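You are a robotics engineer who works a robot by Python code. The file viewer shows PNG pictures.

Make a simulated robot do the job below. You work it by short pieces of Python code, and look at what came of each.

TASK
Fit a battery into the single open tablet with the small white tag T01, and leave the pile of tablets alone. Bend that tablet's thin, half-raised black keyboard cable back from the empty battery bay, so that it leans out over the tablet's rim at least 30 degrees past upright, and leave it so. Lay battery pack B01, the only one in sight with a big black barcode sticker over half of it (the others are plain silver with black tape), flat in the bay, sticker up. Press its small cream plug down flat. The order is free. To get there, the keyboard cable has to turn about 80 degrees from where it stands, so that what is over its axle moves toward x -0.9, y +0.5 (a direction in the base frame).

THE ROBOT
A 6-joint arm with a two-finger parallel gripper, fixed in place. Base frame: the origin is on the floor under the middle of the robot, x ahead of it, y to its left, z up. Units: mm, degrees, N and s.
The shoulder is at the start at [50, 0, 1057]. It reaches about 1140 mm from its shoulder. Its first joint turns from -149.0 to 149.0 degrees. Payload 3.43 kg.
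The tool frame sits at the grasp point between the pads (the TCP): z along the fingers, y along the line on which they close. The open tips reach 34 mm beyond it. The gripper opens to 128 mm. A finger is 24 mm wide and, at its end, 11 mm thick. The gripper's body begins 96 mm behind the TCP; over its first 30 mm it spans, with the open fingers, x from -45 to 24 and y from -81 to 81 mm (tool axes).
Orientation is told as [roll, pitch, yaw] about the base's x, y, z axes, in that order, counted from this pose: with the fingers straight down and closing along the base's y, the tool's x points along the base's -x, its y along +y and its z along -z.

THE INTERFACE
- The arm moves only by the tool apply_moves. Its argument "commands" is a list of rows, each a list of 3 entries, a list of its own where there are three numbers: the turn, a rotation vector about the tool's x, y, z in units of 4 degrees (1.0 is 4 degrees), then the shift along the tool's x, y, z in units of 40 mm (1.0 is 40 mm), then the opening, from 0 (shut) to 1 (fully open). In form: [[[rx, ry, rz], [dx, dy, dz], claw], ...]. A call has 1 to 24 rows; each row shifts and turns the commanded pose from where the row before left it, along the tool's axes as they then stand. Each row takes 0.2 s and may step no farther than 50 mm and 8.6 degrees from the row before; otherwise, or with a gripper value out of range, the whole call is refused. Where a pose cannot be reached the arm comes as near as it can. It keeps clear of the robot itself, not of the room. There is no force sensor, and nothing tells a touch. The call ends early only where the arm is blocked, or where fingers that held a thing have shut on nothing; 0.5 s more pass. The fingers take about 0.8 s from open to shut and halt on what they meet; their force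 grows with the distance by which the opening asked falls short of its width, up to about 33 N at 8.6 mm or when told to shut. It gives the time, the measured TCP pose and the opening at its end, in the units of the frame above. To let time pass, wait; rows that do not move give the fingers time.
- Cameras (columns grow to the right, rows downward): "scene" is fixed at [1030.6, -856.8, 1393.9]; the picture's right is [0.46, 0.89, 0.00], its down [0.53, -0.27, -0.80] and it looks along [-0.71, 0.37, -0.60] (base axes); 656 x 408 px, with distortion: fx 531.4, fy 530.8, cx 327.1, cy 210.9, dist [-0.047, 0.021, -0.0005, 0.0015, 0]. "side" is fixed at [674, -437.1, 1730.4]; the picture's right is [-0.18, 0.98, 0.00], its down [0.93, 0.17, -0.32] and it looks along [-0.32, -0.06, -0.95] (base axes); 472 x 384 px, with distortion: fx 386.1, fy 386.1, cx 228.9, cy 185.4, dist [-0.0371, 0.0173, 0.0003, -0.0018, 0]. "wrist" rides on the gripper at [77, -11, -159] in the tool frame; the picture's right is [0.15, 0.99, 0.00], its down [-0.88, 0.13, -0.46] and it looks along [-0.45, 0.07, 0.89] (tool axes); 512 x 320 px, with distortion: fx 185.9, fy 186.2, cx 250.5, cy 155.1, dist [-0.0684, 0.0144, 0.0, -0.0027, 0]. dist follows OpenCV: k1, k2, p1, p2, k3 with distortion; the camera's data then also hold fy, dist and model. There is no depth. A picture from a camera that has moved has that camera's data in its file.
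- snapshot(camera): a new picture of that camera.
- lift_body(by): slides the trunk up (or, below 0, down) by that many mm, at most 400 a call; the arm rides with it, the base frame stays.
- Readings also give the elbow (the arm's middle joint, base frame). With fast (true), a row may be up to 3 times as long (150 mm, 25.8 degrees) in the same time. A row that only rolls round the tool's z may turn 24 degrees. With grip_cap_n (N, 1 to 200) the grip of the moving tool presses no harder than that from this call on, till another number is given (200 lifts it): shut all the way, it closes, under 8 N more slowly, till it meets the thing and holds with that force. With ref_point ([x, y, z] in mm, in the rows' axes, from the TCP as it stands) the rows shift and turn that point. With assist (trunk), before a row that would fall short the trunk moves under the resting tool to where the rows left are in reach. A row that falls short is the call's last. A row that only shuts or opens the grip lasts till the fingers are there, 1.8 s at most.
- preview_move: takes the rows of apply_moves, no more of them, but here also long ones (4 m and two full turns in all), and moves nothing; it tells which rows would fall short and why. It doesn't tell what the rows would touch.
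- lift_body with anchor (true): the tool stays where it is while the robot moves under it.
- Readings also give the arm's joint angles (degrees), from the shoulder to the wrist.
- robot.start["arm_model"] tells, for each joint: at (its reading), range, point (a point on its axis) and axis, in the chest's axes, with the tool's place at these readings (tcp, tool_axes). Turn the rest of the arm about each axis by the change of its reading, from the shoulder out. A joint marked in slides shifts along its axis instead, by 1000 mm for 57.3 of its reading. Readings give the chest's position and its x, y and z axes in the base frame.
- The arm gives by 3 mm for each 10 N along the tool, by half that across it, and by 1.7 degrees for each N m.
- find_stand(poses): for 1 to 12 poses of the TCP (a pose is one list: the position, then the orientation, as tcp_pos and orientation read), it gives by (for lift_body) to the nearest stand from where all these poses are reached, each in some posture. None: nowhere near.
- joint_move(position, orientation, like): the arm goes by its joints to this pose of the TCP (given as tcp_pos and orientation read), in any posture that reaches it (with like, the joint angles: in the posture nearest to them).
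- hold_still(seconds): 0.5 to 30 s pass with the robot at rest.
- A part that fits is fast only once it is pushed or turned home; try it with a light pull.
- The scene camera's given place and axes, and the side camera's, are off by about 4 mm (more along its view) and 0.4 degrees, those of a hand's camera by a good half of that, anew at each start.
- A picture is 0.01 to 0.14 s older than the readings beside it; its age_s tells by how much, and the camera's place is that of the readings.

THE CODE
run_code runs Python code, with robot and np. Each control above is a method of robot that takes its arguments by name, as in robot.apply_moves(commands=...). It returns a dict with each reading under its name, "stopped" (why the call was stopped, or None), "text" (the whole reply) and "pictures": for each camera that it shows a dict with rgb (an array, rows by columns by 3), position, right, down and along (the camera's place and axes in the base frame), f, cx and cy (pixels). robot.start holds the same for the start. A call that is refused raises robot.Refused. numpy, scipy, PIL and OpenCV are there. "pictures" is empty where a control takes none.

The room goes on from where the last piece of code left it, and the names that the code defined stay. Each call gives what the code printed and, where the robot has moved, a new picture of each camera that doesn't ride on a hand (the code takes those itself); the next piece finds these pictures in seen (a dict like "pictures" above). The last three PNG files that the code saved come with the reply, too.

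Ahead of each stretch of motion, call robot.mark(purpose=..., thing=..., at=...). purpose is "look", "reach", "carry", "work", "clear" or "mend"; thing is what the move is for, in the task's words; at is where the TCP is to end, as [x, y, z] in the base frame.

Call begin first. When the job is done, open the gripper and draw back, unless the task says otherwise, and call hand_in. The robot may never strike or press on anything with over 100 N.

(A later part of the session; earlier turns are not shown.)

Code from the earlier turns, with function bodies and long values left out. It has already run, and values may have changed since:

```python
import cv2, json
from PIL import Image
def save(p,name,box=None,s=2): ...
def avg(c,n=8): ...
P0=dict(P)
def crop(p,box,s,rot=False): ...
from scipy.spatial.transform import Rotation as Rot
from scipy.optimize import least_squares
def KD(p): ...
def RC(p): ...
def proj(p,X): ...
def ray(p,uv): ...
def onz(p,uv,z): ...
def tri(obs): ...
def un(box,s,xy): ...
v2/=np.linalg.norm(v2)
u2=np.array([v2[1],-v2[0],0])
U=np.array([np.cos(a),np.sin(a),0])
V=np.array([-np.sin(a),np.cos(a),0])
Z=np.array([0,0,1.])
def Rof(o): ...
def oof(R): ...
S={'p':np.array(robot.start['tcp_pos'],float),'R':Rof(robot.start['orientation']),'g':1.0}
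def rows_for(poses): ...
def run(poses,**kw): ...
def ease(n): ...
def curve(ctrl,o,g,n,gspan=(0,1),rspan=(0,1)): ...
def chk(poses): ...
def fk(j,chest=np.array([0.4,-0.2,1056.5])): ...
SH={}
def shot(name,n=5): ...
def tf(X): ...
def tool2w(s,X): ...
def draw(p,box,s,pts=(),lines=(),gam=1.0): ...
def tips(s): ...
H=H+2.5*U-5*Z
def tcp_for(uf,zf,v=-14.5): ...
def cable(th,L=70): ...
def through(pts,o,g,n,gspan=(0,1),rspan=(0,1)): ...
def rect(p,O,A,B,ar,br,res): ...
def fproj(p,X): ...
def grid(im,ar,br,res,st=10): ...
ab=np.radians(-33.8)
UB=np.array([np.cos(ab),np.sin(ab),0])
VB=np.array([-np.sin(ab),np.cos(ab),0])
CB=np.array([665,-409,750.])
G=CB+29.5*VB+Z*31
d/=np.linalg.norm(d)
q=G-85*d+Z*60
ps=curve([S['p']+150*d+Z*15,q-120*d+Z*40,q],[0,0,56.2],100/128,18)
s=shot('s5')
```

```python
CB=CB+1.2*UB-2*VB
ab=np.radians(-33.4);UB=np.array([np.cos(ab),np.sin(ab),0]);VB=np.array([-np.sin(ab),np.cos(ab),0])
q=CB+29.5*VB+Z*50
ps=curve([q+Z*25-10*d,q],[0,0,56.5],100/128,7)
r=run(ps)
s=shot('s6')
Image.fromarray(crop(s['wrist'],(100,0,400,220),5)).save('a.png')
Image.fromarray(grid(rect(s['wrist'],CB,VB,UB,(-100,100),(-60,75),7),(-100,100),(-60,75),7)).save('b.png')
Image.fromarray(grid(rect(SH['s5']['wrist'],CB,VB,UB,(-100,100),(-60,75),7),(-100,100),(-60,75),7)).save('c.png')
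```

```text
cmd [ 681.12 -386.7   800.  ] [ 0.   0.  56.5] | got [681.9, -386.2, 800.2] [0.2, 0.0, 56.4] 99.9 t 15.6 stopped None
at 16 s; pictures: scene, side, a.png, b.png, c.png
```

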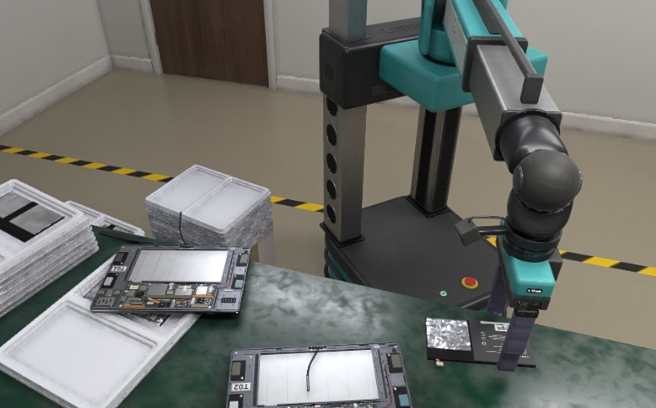

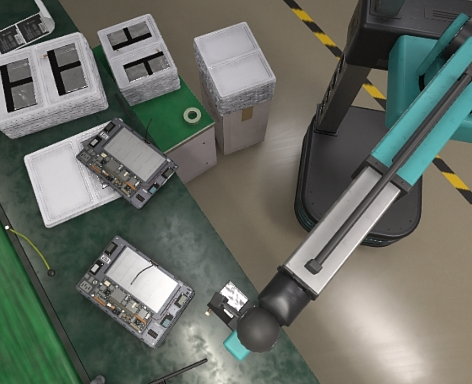

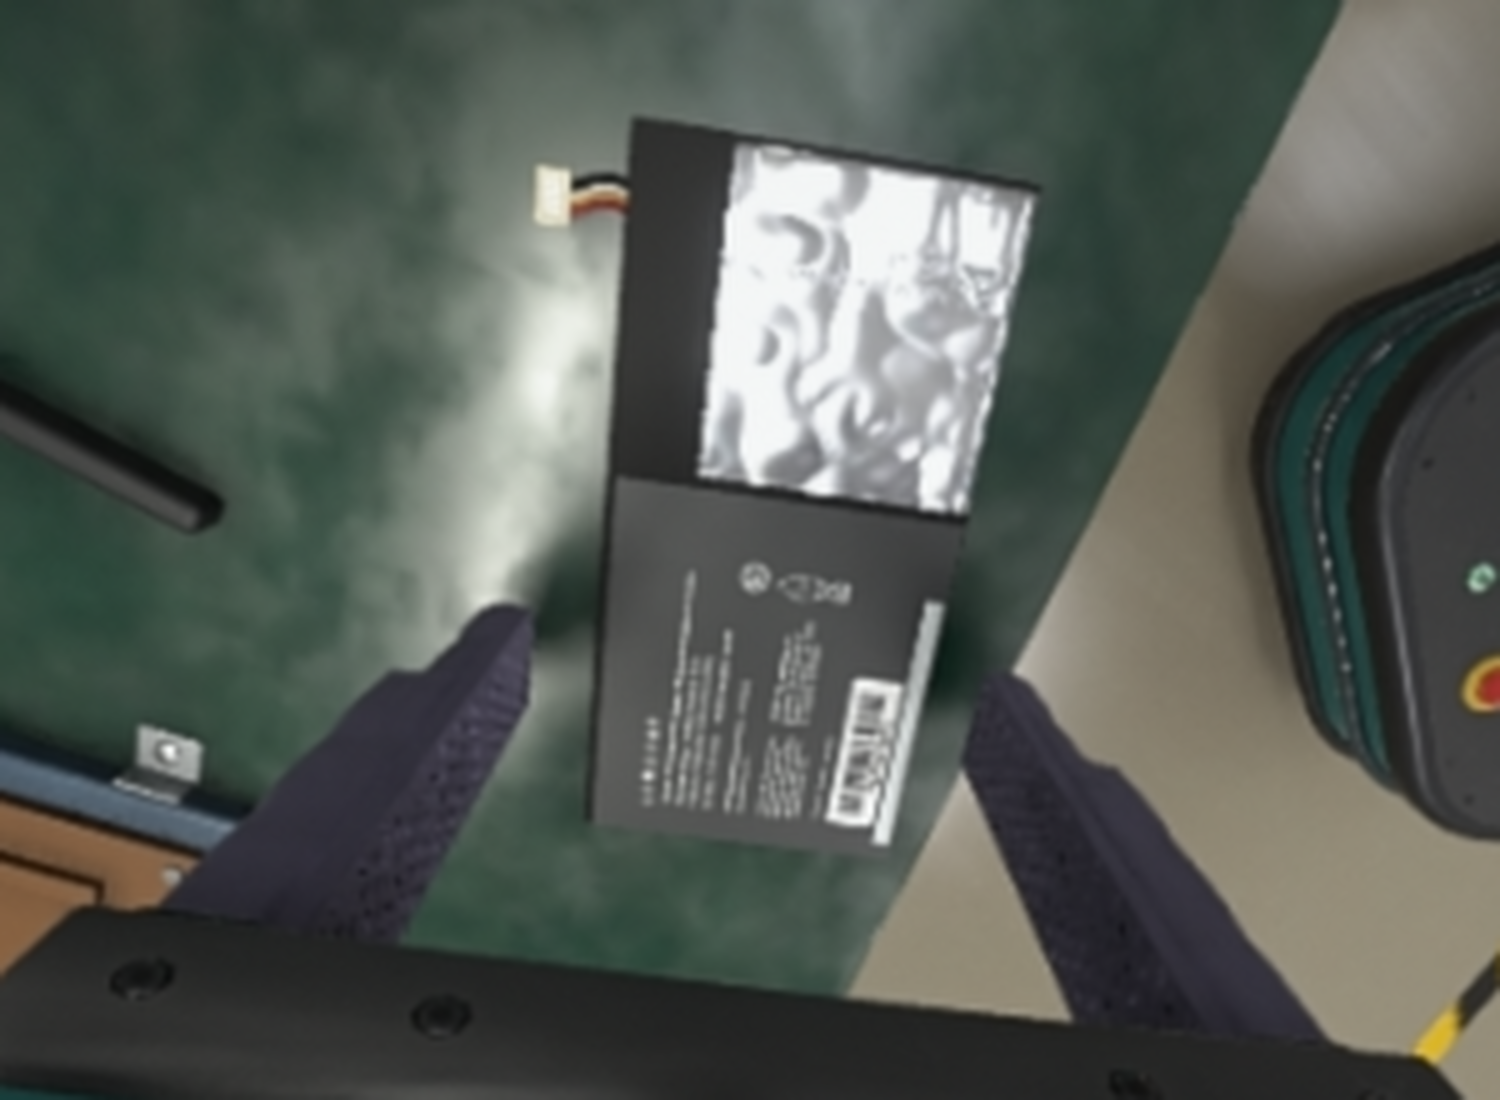

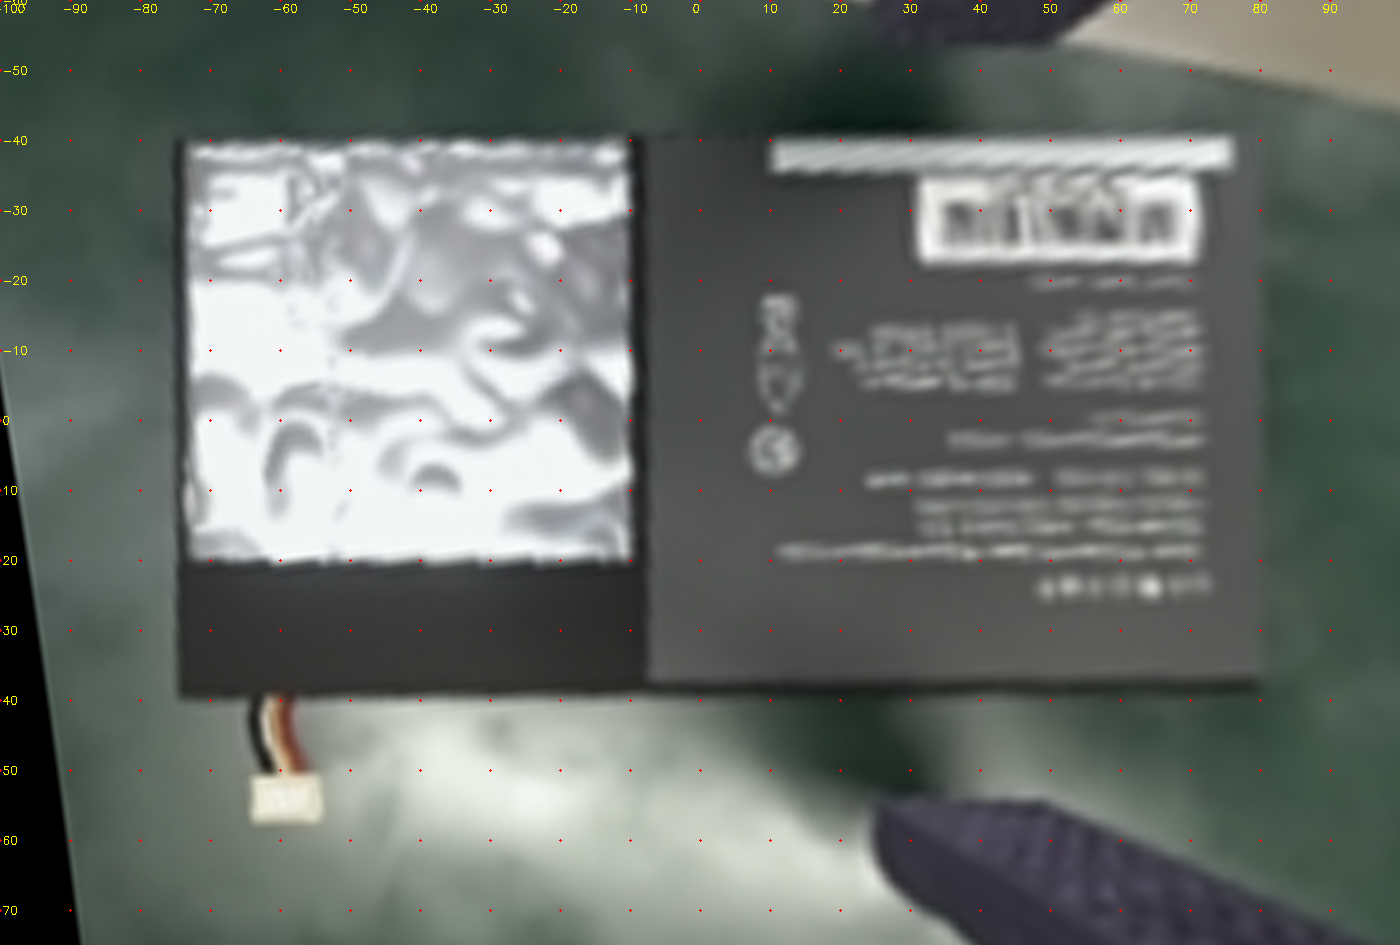

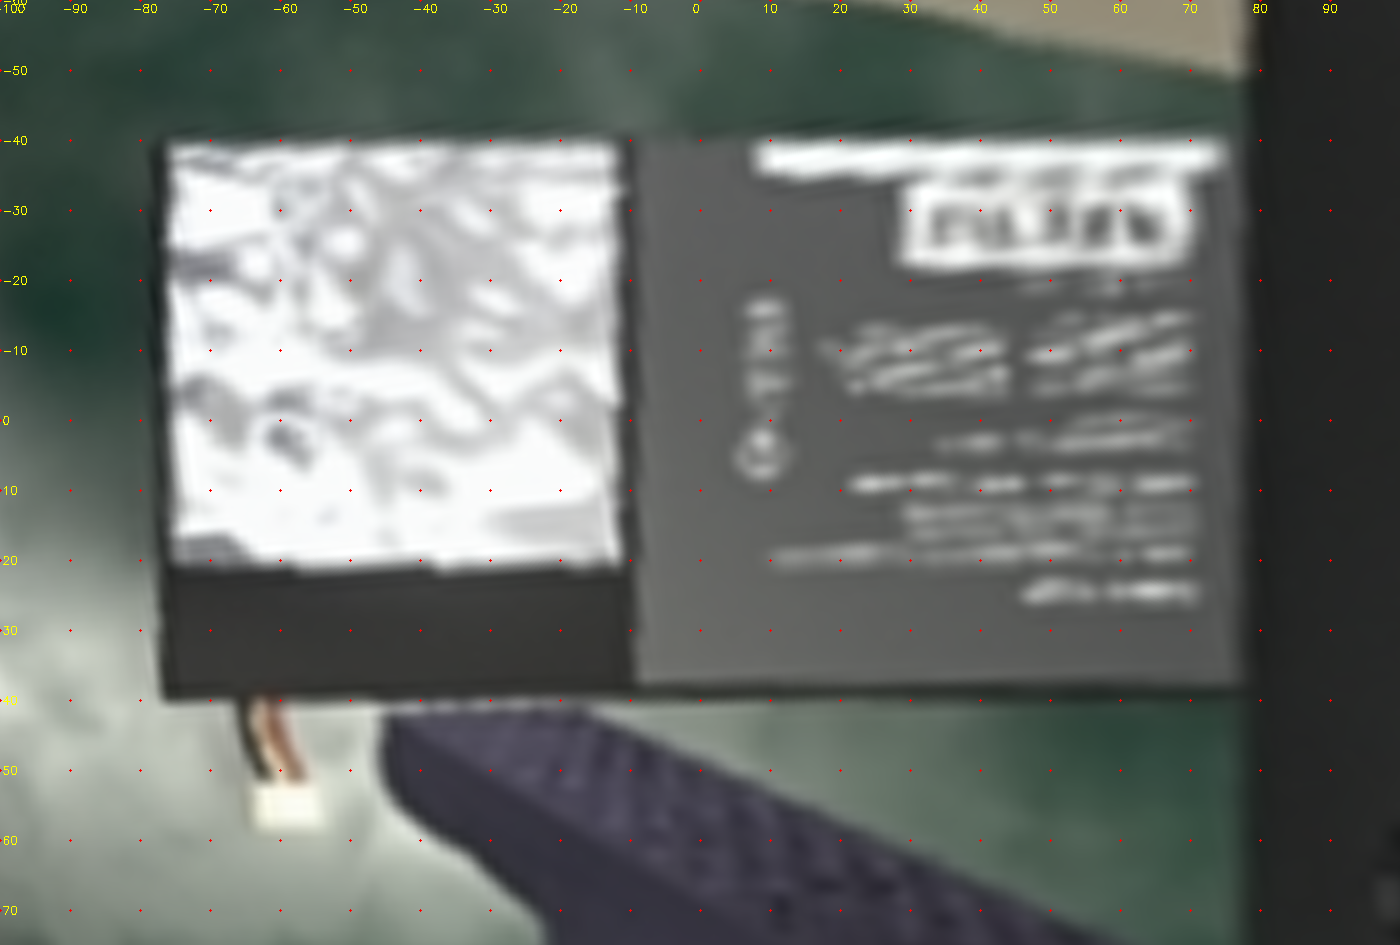

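```python
from scipy.ndimage import gaussian_filter
def pixsize(p,X,A,B):
    J=np.c_[(fproj(p,X+A)-fproj(p,X))[0],(fproj(p,X+B)-fproj(p,X))[0]];return 1/np.linalg.norm(J,axis=0)
def match(pref,pt,X,A,B,ha,hb,sr=9,res=4):
    s0=pixsize(pref,X,A,B)*0.6;s1=pixsize(pt,X,A,B)*0.6;sm=np.maximum(s0,s1)*1.15
    m=5
    T=rect(pref,X,A,B,(-ha-m,ha+m+1e-6),(-hb-m,hb+m+1e-6),res);I=rect(pt,X,A,B,(-ha-sr,ha+sr+1e-6),(-hb-sr,hb+sr+1e-6),res)
    g0=np.sqrt(sm**2-s0**2)*res;g1=np.sqrt(sm**2-s1**2)*res
    T=gaussian_filter(T,(g0[1],g0[0],0))[m*res:-m*res,m*res:-m*res];I=gaussian_filter(I,(g1[1],g1[0],0))
    C=cv2.matchTemplate(I,np.ascontiguousarray(T),cv2.TM_CCOEFF_NORMED);j,i=np.unravel_index(C.argmax(),C.shape)
    if min(i,j)<1 or i>=C.shape[1]-1 or j>=C.shape[0]-1: return None,0,None
    di=(C[j,i-1]-C[j,i+1])/(2*(C[j,i-1]-2*C[j,i]+C[j,i+1]));dj=(C[j-1,i]-C[j+1,i])/(2*(C[j-1,i]-2*C[j,i]+C[j+1,i]))
    da=(i+di)/res-sr;db=(j+dj)/res-sr
    return fproj(pt,X+da*A+db*B)[0],C[j,i],(da,db)
OBS=[];PTS={}
def addfeat(name,ref,X,A,B,ha,hb,views,thr=.85):
    if name not in PTS:
        PTS[name]=X.copy();OBS.append((name,ref,'wrist',fproj(SH[ref]['wrist'],X)[0]))
    out=[]
    for sn,c in views:
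        p=SH[sn][c];uv=fproj(p,np.array([X+a*ha*A+b*hb*B for a in(-1,1) for b in (-1,1)]));h,w=p['rgb'].shape[:2]
        if uv.min()<1 or uv[:,0].max()>w-2 or uv[:,1].max()>h-2: continue
        uv,sc,dd=match(SH[ref]['wrist'],p,X,A,B,ha,hb)
        if sc>thr: OBS.append((name,sn,c,uv));out.append('%s%s %.2f(%.1f,%.1f)'%(sn,c[:2],sc,*dd))
    print(name,' '.join(out))
FT={'tag':(-103,60,15,9),'scr1':(-114,3,5,5),'scr2':(-92.5,10.5,5,5),'s6':(-102,46.5,6,6),'s7':(-102,74.5,6,6),'sock':(-63,102.5,9,8),'bayfl':(-80,6.5,8,7),'baynl':(-80,88.5,8,7),'baynr':(76,88.5,7,7),'or1':(-51,144,20,5),'sim':(-100,138,12,7),'grille':(99,130.5,15,9),'blue':(109,93,9,12),'s5':(101,76,6,6),'spk':(-111,92,8,13),'chip':(-49,118,8,8),'or2':(54,120.5,19,4),'s8':(-73.5,143.5,5,5)}
for n,(v,u,ha,hb) in FT.items():
    vs=[('s0','scene'),('s0','side'),('s0','wrist'),('s1','wrist'),('s2','wrist'),('s3','wrist')]
    if n in('sock','or1','chip','s8'): vs.remove(('s0','wrist'))
    if n in('blue','s5','baynr'): vs=[x for x in vs if x[0] not in('s1','s2')]
    if n in('blue','s5','grille'): vs=[x for x in vs if x[0] not in('s3','s2')]
    addfeat(n,'s4',H-Z+v*V+u*U,V,U,ha,hb,vs)
CB6=CB.copy()
FB={'Bbar':(51,-29,24,10),'Blogo':(11,-5,7,15),'Bfoil_nr':(-10,20,6,6),'Bfoil_nl':(-73,20,5,6),'Bfoil_fr':(-10,-40,6,6),'Bfoil_fl':(-73,-40,6,6),'Bstrip':(11,-38,7,6),'Bstrip2':(75,-38,5,6),'Btxt':(60,22,15,7),'Bplug':(-59,54,8,6)}
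for n,(v,u,ha,hb) in FB.items(): addfeat(n,'s6',CB+v*VB+u*UB,VB,UB,ha,hb,[('s0','scene'),('s0','side'),('s5','wrist')],.8)
b5=(100,0,400,220)
for n,xy,ha in [('T2s5',(168,242),6),('T2s9',(424,229),6),('T2blue',(98,291),10),('T2fr',(470,100),7),('T2nr',(85,125),7),('T2spk',(376,277),10)]:
    addfeat(n,'s5',onz(SH['s5']['wrist'],un(b5,5,xy),775),v2,u2,ha,ha,[('s0','scene'),('s0','side')],.8)
ims=[]
for n in ['s1','s2','s3','s4','s5','s6']:
    uv=fproj(SH[n]['scene'],tool2w(SH[n],[0,-65,-135]))[0].round().astype(int);bx=(uv[0]-20,uv[1]-20,uv[0]+20,uv[1]+20);print(n,bx);ims.append(crop(SH[n]['scene'],bx,12))
Image.fromarray(np.vstack([np.hstack(ims[:3]),np.hstack(ims[3:])])).save('a.png')
```

```text
tag s0sc 0.94(-8.8,-7.3) s0si 0.92(-2.5,-4.8) s0wr 0.93(-1.6,0.2) s1wr 0.96(-1.1,-0.1) s2wr 0.97(0.6,-2.2) s3wr 0.95(-0.7,-1.5)
scr1 s0si 0.88(-2.0,-5.6) s0wr 0.89(-1.3,0.3) s1wr 0.97(-1.3,-0.1) s2wr 0.95(0.4,-1.9) s3wr 0.95(-0.9,-1.0)
scr2 s0sc 0.95(-8.7,-7.4) s0si 0.94(-1.2,-4.6) s0wr 0.97(-1.4,-0.0) s1wr 0.99(-1.5,0.0) s2wr 0.98(0.2,-2.1) s3wr 0.98(-0.7,-1.3)
s6 s0si 0.89(-2.4,-4.5) s0wr 0.98(-1.1,-0.2) s1wr 0.97(-0.9,-0.3) s2wr 0.97(0.8,-2.1) s3wr 0.99(-0.8,-1.2)
s7 s0sc 0.96(-8.5,-7.1) s0si 0.89(0.3,-5.2) s0wr 0.94(-1.9,0.3) s1wr 0.98(-1.0,0.1) s2wr 0.99(0.6,-2.0) s3wr 0.98(-0.8,-1.4)
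sock s0sc 0.93(-8.1,-5.1) s0si 0.96(-1.5,-4.3) s1wr 0.95(-1.0,-0.0) s2wr 0.96(0.5,-2.1) s3wr 0.99(-1.0,-1.9)
bayfl s0sc 0.94(-7.0,-3.5) s0si 0.97(-0.4,-4.6) s0wr 0.99(-0.8,-0.3) s1wr 0.99(-1.0,0.5) s2wr 0.99(0.6,-1.2) s3wr 0.99(-0.9,-1.5)
baynl s0sc 0.95(-7.4,-7.2) s0si 0.99(-0.9,-4.1) s0wr 0.99(-1.3,-1.3) s1wr 0.99(-1.1,0.5) s2wr 0.99(0.5,-1.7) s3wr 0.97(-0.8,-3.0)
baynr s0sc 0.87(-2.1,-7.2) s0si 0.97(1.8,-4.3) s0wr 0.93(2.1,-2.5)
or1 s1wr 0.87(-1.2,0.0) s2wr 0.93(0.4,-2.0) s3wr 0.95(-1.3,-2.2)
sim s1wr 0.94(-1.0,0.1) s2wr 0.96(0.6,-2.0) s3wr 0.98(-0.6,-1.6)
grille s0sc 0.98(-5.4,-5.9) s0si 0.98(-1.6,-4.2) s0wr 0.98(-1.8,0.1) s1wr 0.98(-0.6,-0.1)
blue s0si 0.92(-2.4,-4.8) s0wr 0.93(-1.3,-0.2)
s5 s0sc 0.94(-5.5,-8.1) s0si 0.87(-1.4,-4.5) s0wr 0.94(-1.3,-0.4)
spk s0si 0.99(-2.5,-5.1) s0wr 1.00(-1.3,0.3) s1wr 1.00(-1.0,-0.2) s2wr 1.00(0.6,-2.2) s3wr 0.99(-0.7,-1.4)
chip s2wr 0.88(0.3,-1.9) s3wr 0.89(-1.1,-2.1)
or2 s0wr 0.91(-0.2,-0.1) s1wr 0.87(-0.6,-0.2) s2wr 0.86(0.2,-2.1)
s8 s0sc 0.96(-6.7,-3.3) s0si 0.95(-0.8,-2.9) s1wr 0.97(-1.1,0.6) s2wr 0.98(0.5,-1.7) s3wr 0.97(-1.0,-2.4)
Bbar s0sc 0.92(0.9,-4.4) s0si 0.95(-1.6,-2.0) s5wr 0.92(-1.8,0.6)
Blogo s0sc 0.89(-0.0,-4.2) s0si 0.96(-2.2,-2.0) s5wr 0.92(-1.9,0.5)
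Bfoil_nr s0sc 0.99(-0.4,-3.4) s0si 0.99(-2.2,-1.3) s5wr 0.99(-1.6,0.5)
Bfoil_nl s0sc 0.96(-2.9,-2.5) s0si 0.99(-2.3,-2.4) s5wr 0.94(-2.5,-0.1)
Bfoil_fr s0sc 0.98(-0.7,-2.1) s0si 0.99(-2.3,-2.0) s5wr 0.99(-1.7,0.3)
Bfoil_fl s0sc 0.96(-2.4,-2.9) s0si 0.98(-2.1,-3.1) s5wr 0.97(-3.1,0.0)
Bstrip s0sc 0.99(0.1,-4.9) s0si 0.98(-2.1,-2.2) s5wr 0.99(-1.9,0.3)
Bstrip2 s0sc 0.99(1.2,-4.8) s0si 0.99(-1.2,-1.8) s5wr 0.98(-1.6,0.5)
Btxt s0sc 0.83(1.2,-3.5) s0si 0.88(-1.8,-1.6) s5wr 0.86(-1.5,0.5)
Bplug s0sc 0.83(-0.7,-8.8) s0si 0.92(-3.6,-2.7) s5wr 0.94(-0.1,1.2)
T2s5 s0sc 0.95(0.3,-5.5) s0si 0.98(-0.5,-3.0)
T2s9 s0sc 0.91(0.3,-5.8) s0si 0.95(-0.6,-2.8)
T2blue s0si 0.97(-0.8,-3.6)
T2fr s0sc 0.80(-1.1,-2.5) s0si 0.98(-0.5,-3.4)
T2nr s0sc 0.96(-0.9,-2.0) s0si 0.95(-0.7,0.2)
T2spk s0sc 0.96(0.2,-5.7) s0si 0.96(-1.1,-2.2)
s1 (np.int64(107), np.int64(142), np.int64(147), np.int64(182))
s2 (np.int64(116), np.int64(169), np.int64(156), np.int64(209))
s3 (np.int64(134), np.int64(141), np.int64(174), np.int64(181))
s4 (np.int64(128), np.int64(133), np.int64(168), np.int64(173))
s5 (np.int64(449), np.int64(226), np.int64(489), np.int64(266))
s6 (np.int64(513), np.int64(268), np.int64(553), np.int64(308))
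at 16 s; pictures: a.png
```

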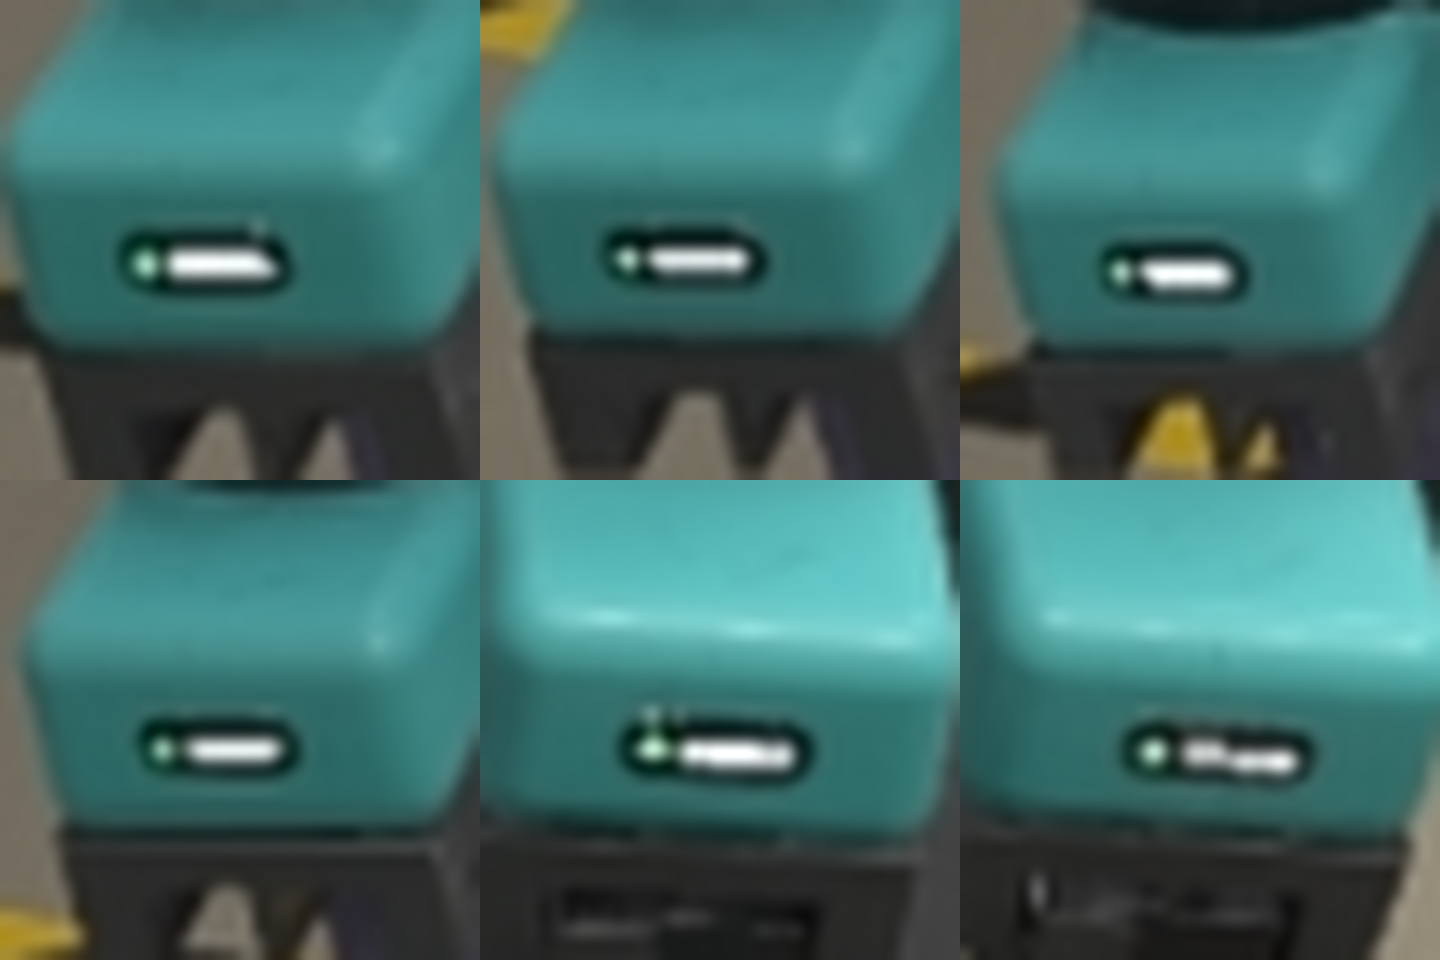

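```python
LED={'s1':((107,142),(147,264)),'s2':((116,169),(628-480,259)),'s3':((134,141),(1121-960,272)),'s4':((128,133),(163,749-480)),'s5':((449,226),(654-480,748-480)),'s6':((513,268),(1153-960,751-480))}
ims=[];TB={}
for n,c,k in [('s0','scene',-1),('s0','scene',1),('s2','scene',-1),('s5','scene',-1),('s6','scene',-1),('s6','scene',1)]:
    uv=fproj(SH[n][c],tool2w(SH[n],[0,k*(SH[n]['w']/2+5),30]))[0].round().astype(int);bx=(int(uv[0]-16),int(uv[1]-16),int(uv[0]+14),int(uv[1]+14));TB[(n,c,k)]=bx;print(n,c,k,bx);ims.append(draw(SH[n][c],bx,16,gam=.6))
Image.fromarray(np.vstack([np.hstack(ims[:3]),np.hstack(ims[3:])])).save('a.png')
# mean mount of the wrist camera
MP=np.mean([Rof(SH[n]['o']).T@(SH[n]['wrist']['position']-SH[n]['p']) for n in SH],0);MR=Rot.from_matrix([RC(SH[n]['wrist'])@Rof(SH[n]['o']) for n in SH]).mean().as_matrix();print(MP,MR)
def toolcam(p,mp,mr): q=dict(p);q['position']=np.array(mp,float);q['right'],q['down'],q['along']=mr;return q
ex,ey,ez=np.eye(3)
ims=[]
for n in ['s0','s6','s5']:
    tc=toolcam(SH[n]['wrist'],[76.8,-11.3,-159.2],MR)
    im=rect(tc,34*ez,ey,-ex,(-80,80),(-20,20),9);ims.append(grid(255*(np.clip(im,0,255)/255)**.7,(-80,80),(-20,20),9,st=10))
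Image.fromarray(np.vstack(ims)).save('b.png')
Image.fromarray(draw(SH['s6']['scene'],(470,290,550,380),12,gam=.6)).save('c.png')
```

```text
s0 scene -1 (157, 93, 187, 123)
s0 scene 1 (237, 76, 267, 106)
s2 scene -1 (152, 234, 182, 264)
s5 scene -1 (433, 314, 463, 344)
s6 scene -1 (489, 349, 519, 379)
s6 scene 1 (478, 292, 508, 322)
[  76.34  -12.15 -159.08] [[ 0.15  0.99 -0.  ]
 [-0.88  0.13 -0.46]
 [-0.45  0.07  0.89]]
at 16 s; pictures: a.png, b.png, c.png
```

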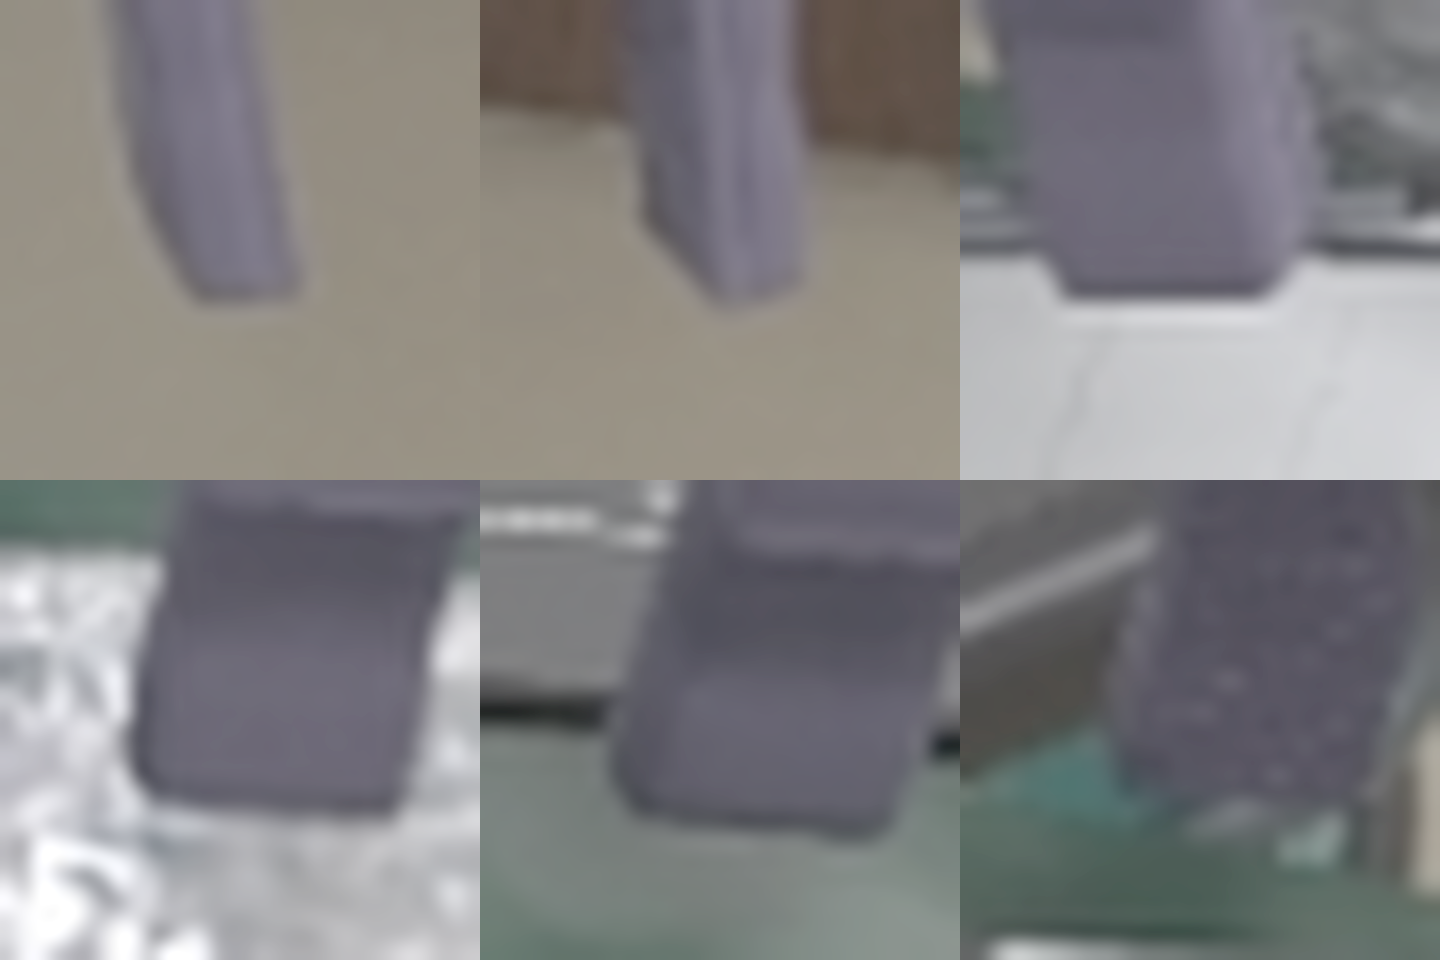

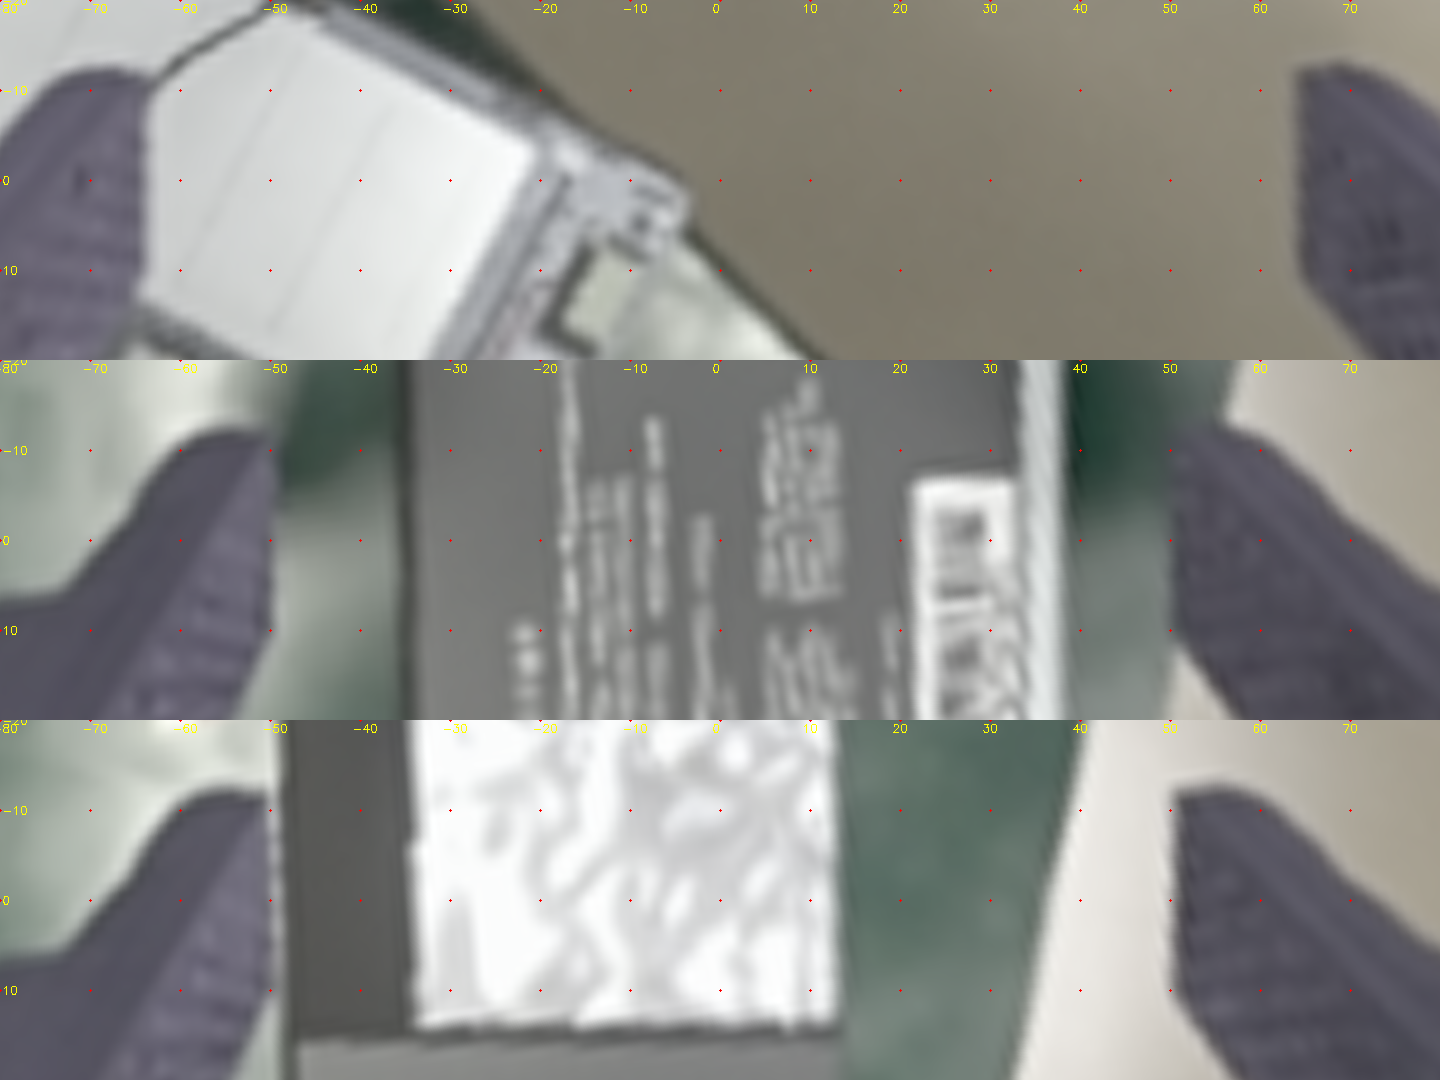

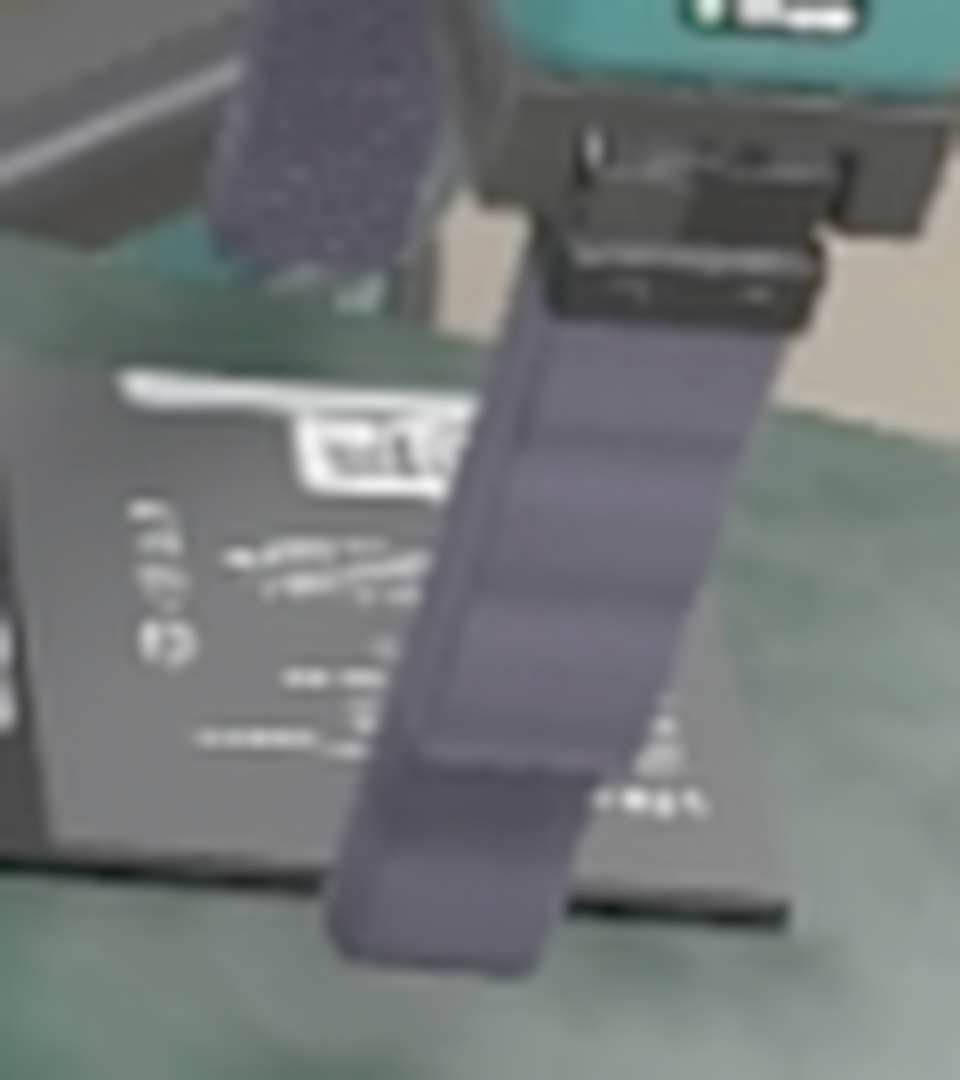

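```python
SH['s0']['cp']=SH['s0']['p'].copy();SH['s0']['cR']=Rof(SH['s0']['o'])
MP0=np.array([76.8,-11.3,-159.2])
TO=[]
for n,(o,xy) in LED.items(): TO.append((n,'scene','led',un(o,12,xy),.3))
for n,xy in [('s2',(205,299)),('s5',(280,335)),('s6',(282,350))]: TO.append((n,'scene',np.array([0,-SH[n]['w']/2-10.5,34]),un(TB[(n,'scene',-1)],16,xy),.35))
TO.append(('s6','scene',np.array([0,50,34.]),un(TB[('s6','scene',1)],16,(285,320)),.5))
TO.append(('s0','scene',np.array([0,64,34.]),un(TB[('s0','scene',1)],16,(203,263)),.4))
TO.append(('s0','scene',np.array([-12,-64,34.]),un(TB[('s0','scene',-1)],16,(305,297)),.4))
tc=toolcam(SH['s0']['wrist'],MP0,MR)
for y,yo in [(-64,-63.7),(64,64.1),(-50,-49.7),(50,50.3)]: TO.append(('s0','wrist',np.array([0,y,34.]),fproj(tc,np.array([.7,yo,34]))[0],.25))
def BA(skip=()):
    names=[n for n in PTS if n not in skip and sum(o[0]==n for o in OBS)>=3];shots=[n for n in SH if any(o[1]==n for o in OBS)]
    def unpack(x):
        k=0;d={}
        for key,m in [('scene',6),('side',6),('mount',6),('led',3),('off',6)]+[(s,6) for s in shots]+[('P'+n,3) for n in names]: d[key]=x[k:k+m];k+=m
        cams={};poses={}
        for c in('scene','side'): cams[c]=toolcam(P0[c],P0[c]['position']+d[c][:3],Rot.from_rotvec(d[c][3:],degrees=True).as_matrix()@RC(P0[c]))
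        mp=MP0+d['mount'][:3];mr=Rot.from_rotvec(d['mount'][3:],degrees=True).as_matrix()@MR
        for s in shots:
            R=Rot.from_rotvec(d[s][3:],degrees=True).as_matrix()@SH[s]['cR'];p=SH[s]['cp']+d[s][:3];poses[s]=(p,R);cams[s]=toolcam(SH[s]['wrist'],p+R@mp,mr@R.T)
        return d,cams,poses,mp,mr
    RD={}
    for s in shots:
        R2=RC(SH[s]['wrist']).T@MR;p2=SH[s]['wrist']['position']-R2@MP0
        RD[s]=[np.r_[p-SH[s]['cp'],Rot.from_matrix(R@SH[s]['cR'].T).as_rotvec(degrees=True)] for p,R in[(SH[s]['p'],Rof(SH[s]['o'])),(p2,R2)]]
    G={}
    for n,s,c,uv in OBS:
        if n in names: G.setdefault(s if c=='wrist' else c,[]).append((n,uv))
    def res(x):
        d,cams,poses,mp,mr=unpack(x);r=[]
        for c,l in G.items(): r.append(((fproj(cams[c],np.array([PTS[n]+d['P'+n] for n,_ in l]))-np.array([uv for _,uv in l]))/(.25 if c in('scene','side') else .2)).ravel())
        for s,c,X,uv,sg in TO:
            X=np.array([8,-72,-135])+d['led'] if isinstance(X,str) else X
            r.append((fproj(cams[s if c=='wrist' else c],poses[s][0]+poses[s][1]@X)[0]-uv)/sg)
        r=np.concatenate(r);r=np.sign(r)*np.sqrt(2*2.25*(np.sqrt(1+r*r/2.25)-1));r=[r]
        sg=lambda a,b:np.array([a]*3+[b]*3)
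        r+=[d['scene']/sg(4,.4),d['side']/sg(4,.4),d['mount']/sg(2,.2),d['led']/20,d['off']/sg(1,.15)]
        for s in shots: r+=[(d[s]-RD[s][0])/sg(.6,.1),(d[s]-RD[s][1])/sg(.6,.1)]+([(d[s]-d['off'])/sg(.5,.08)] if s!='s0' else [])
        return np.concatenate(r)
    N=27+6*len(shots)+3*len(names);sol=least_squares(res,np.zeros(N),method='lm');cov=np.linalg.inv(sol.jac.T@sol.jac);sd=unpack(np.sqrt(np.diag(cov)))[0]
    d,cams,poses,mp,mr=unpack(sol.x);print('chi2/dof',2*sol.cost/(len(sol.fun)-N))
    for k in['scene','side','mount','led','off']:print(k,d[k],sd[k])
    for k in shots:print(k,d[k],'reads',RD[k][0],RD[k][1])
    X={n:PTS[n]+d['P'+n] for n in names}
    return X,cams,poses,mp,mr,sd
X,cams,poses,mp,mr,sd=BA(skip=('bayfl','baynl','baynr','T2fr','T2nr'))
for n in X: print(n,X[n],tf(X[n]) if n in FT else '',sd['P'+n])
```

```text
chi2/dof 0.639481145894971
scene [-2.8   4.44 -9.29 -0.08  0.05  0.06] [1.36 1.57 1.66 0.14 0.09 0.05]
side [ 0.8   1.06 -0.64  0.03  0.14  0.13] [2.92 2.82 1.57 0.16 0.17 0.07]
mount [ 0.11 -0.49 -2.11 -0.03 -0.11  0.01] [0.4  0.41 0.4  0.1  0.09 0.08]
led [-1.42  6.07  6.94] [0.36 0.76 0.58]
off [ 0.8   0.05  0.42 -0.03 -0.01 -0.04] [0.26 0.26 0.26 0.04 0.04 0.04]
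s0 [ 0.76 -0.19  0.04 -0.   -0.09  0.02] reads [0. 0. 0. 0. 0. 0.] [ 0.92 -0.73  0.45 -0.01 -0.14  0.01]
s1 [ 0.68 -0.44  0.86 -0.06 -0.08 -0.11] reads [ 0.65 -0.66  1.1  -0.09 -0.18 -0.1 ] [ 1.22 -1.5   1.62 -0.11 -0.13 -0.11]
s2 [ 0.97 -0.04  0.52 -0.06 -0.06 -0.07] reads [ 0.68  0.26 -0.2  -0.05 -0.09 -0.1 ] [ 0.72  1.14  0.95 -0.07 -0.08 -0.11]
s3 [ 1.19  0.46  0.55 -0.09 -0.07 -0.08] reads [ 0.61  1.57  1.17 -0.09 -0.18 -0.1 ] [ 1.44  0.21 -0.32 -0.15  0.01 -0.13]
s4 [ 0.4   0.5   0.21 -0.05  0.05 -0.1 ] reads [-0.08  0.2   0.17 -0.09  0.05 -0.2 ] [ 1.64  0.35  0.57 -0.07  0.02 -0.14]
s5 [ 0.07 -0.56  0.27  0.02  0.05  0.17] reads [-0.11 -0.97  0.6   0.06  0.08  0.3 ] [ 0.46 -1.41 -0.34  0.07  0.05  0.26]
s6 [ 1.68  0.4   0.22  0.01  0.06 -0.09] reads [ 0.78  0.5   0.2   0.11  0.17 -0.1 ] [ 2.83  1.44 -0.7   0.04  0.07 -0.07]
tag [ 270.16 -865.72  767.01] [  58.8  -103.67    1.01] [0.32 0.31 0.62]
scr1 [ 214.75 -848.94  767.  ] [   2.   -114.87    1.  ] [0.36 0.33 0.8 ]
scr2 [ 231.3  -833.45  766.4 ] [  9.35 -93.42   0.4 ] [0.33 0.31 0.63]
s6 [ 258.78 -858.42  767.21] [  45.34 -102.57    1.21] [0.33 0.32 0.8 ]
s7 [ 283.57 -871.64  766.81] [  73.43 -102.6     0.81] [0.32 0.31 0.62]
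sock [ 326.63 -850.38  765.84] [101.47 -63.62  -0.16] [0.32 0.3  0.59]
or1 [ 368.96 -859.28  765.85] [143.02 -51.6   -0.15] [0.48 0.32 0.99]
sim [ 340.55 -899.51  766.91] [ 136.82 -100.46    0.91] [0.42 0.37 0.93]
grille [ 426.94 -720.41  766.71] [129.02  98.23   0.71] [0.36 0.35 0.55]
blue [ 398.13 -694.18  767.3 ] [ 91.26 107.86   1.3 ] [0.48 0.42 0.84]
s5 [ 379.5  -693.01  767.11] [ 74.27 100.16   1.11] [0.39 0.36 0.59]
spk [ 294.59 -887.57  767.61] [  90.64 -111.5     1.61] [0.34 0.34 0.79]
chip [ 347.21 -845.31  765.16] [117.26 -49.48  -0.84] [0.5  0.31 1.09]
or2 [ 397.71 -754.88  765.23] [119.39  54.08  -0.77] [0.56 0.43 1.1 ]
s8 [ 358.62 -879.13  764.65] [143.21 -73.98  -1.35] [0.35 0.32 0.59]
Bbar [ 667.62 -353.94  752.6 ]  [0.36 0.52 0.79]
Blogo [ 665.57 -400.69  752.73]  [0.34 0.42 0.75]
Bfoil_nr [ 675.04 -431.97  752.64]  [0.34 0.37 0.7 ]
Bfoil_nl [ 639.93 -484.84  751.01]  [0.34 0.33 0.68]
Bfoil_fr [ 624.72 -398.42  750.73]  [0.36 0.46 0.97]
Bfoil_fl [ 589.15 -451.53  749.77]  [0.38 0.35 0.76]
Bstrip [ 637.96 -382.5   752.82]  [0.35 0.47 0.81]
Bstrip2 [ 673.29 -328.95  752.75]  [0.38 0.57 0.8 ]
Btxt [ 715.26 -374.42  752.56]  [0.38 0.45 0.7 ]
Bplug [ 675.59 -490.96  758.45]  [0.34 0.33 0.64]
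T2s5 [ 693.19 -580.37  779.57]  [0.38 0.37 0.62]
T2s9 [ 642.26 -557.64  779.25]  [0.36 0.35 0.65]
T2spk [ 656.73 -554.54  779.31]  [0.36 0.35 0.65]
at 16 s; pictures: none, as the robot has not moved
```

```python
def edge(p,O,A,B,a0,a1,b0,sign,hw=3,res=10,nseg=4,ch=None):
    out=[];e=np.linspace(a0,a1,nseg+1)
    for i in range(nseg):
        im=rect(p,O,A,B,(e[i],e[i+1]),(b0-hw,b0+hw),res);im=(im.mean(2) if ch is None else im@np.array(ch,np.float32));g=np.gradient(gaussian_filter(im.mean(1),2))*sign
        k=g.argmax();w=np.clip(g-.4*g[k],0,None);w[np.abs(np.arange(len(g))-k)>15]=0
        out.append(((e[i]+e[i+1])/2,b0-hw+(w@np.arange(len(g)))/w.sum()/res))
    return np.array(out)
O=CB.copy();O[2]=752.6
Image.fromarray(grid(255*(np.clip(rect(cams['s6'],O,VB,UB,(-90,90),(-50,65),8),0,255)/255)**.7,(-90,90),(-50,65),8)).save('a.png')
print('near',edge(cams['s6'],O,VB,UB,-50,75,39,1,ch=[-.5,1,-.3]).T)
print('far foil',edge(cams['s6'],O,VB,UB,-70,-12,-40,1).T,'strip',edge(cams['s6'],O,VB,UB,12,72,-40,1,hw=2).T)
print('left',edge(cams['s6'],O,UB,VB,-38,38,-76,-1).T);print('right',edge(cams['s6'],O,UB,VB,-32,36,78,1,ch=[-.5,1,-.5]).T)
print('tcp',(poses['s6'][0]-O)@UB,(poses['s6'][0]-O)@VB)
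Image.fromarray(grid(rect(cams['s3'],H,V,U,(-100,100),(-15,115),7.5),(-100,100),(-15,115),7.5)).save('b.png')
Image.fromarray(grid(rect(cams['s2'],H,V,U,(-100,100),(-15,115),7.5),(-100,100),(-15,115),7.5)).save('c.png')
for n in ['s1','s2','s3','s4']:
    print(n,'cam',tf(cams[n]['position']),'far',edge(cams[n],H,V,U,-75,-15,5,1,nseg=2)[:,1],'near',edge(cams[n],H,V,U,-50,70,87,-1,nseg=3)[:,1],'left',edge(cams[n],H,U,V,10,82,-81,1,nseg=2)[:,1],'right',edge(cams[n],H,U,V,79,85,75,-1,nseg=1)[:,1])
```

```text
near [[-34.38  -3.12  28.12  59.38]
 [ 39.53  39.4   39.29  39.16]]
far foil [[-62.75 -48.25 -33.75 -19.25]
 [-39.81 -39.91 -40.14 -39.89]] strip [[ 19.5   34.5   49.5   64.5 ]
 [-40.48 -40.39 -40.34 -40.58]]
left [[-28.5   -9.5    9.5   28.5 ]
 [-77.25 -77.06 -76.87 -76.66]]
right [[-23.5   -6.5   10.5   27.5 ]
 [ 78.43  78.98  78.83  78.98]]
tcp 1.1788313663994945 30.75999041673302
s1 cam [ 72.68 -90.95 286.22] far [5.78 5.64] near [87.96 87.96 87.64] left [-81.24 -81.61] right [75.11]
s2 cam [ 66.84 -90.95 239.88] far [5.88 5.95] near [87.46 87.41 87.38] left [-80.97 -81.25] right [75.15]
s3 cam [-18.01 -90.34 231.37] far [4.67 4.64] near [86.22 86.05 86.04] left [-81.2  -81.75] right [74.8]
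s4 cam [ 31.6  -75.62 276.04] far [4.83 5.16] near [86.93 86.86 86.95] left [-81.51 -81.17] right [75.06]
at 16 s; pictures: a.png, b.png, c.png
```

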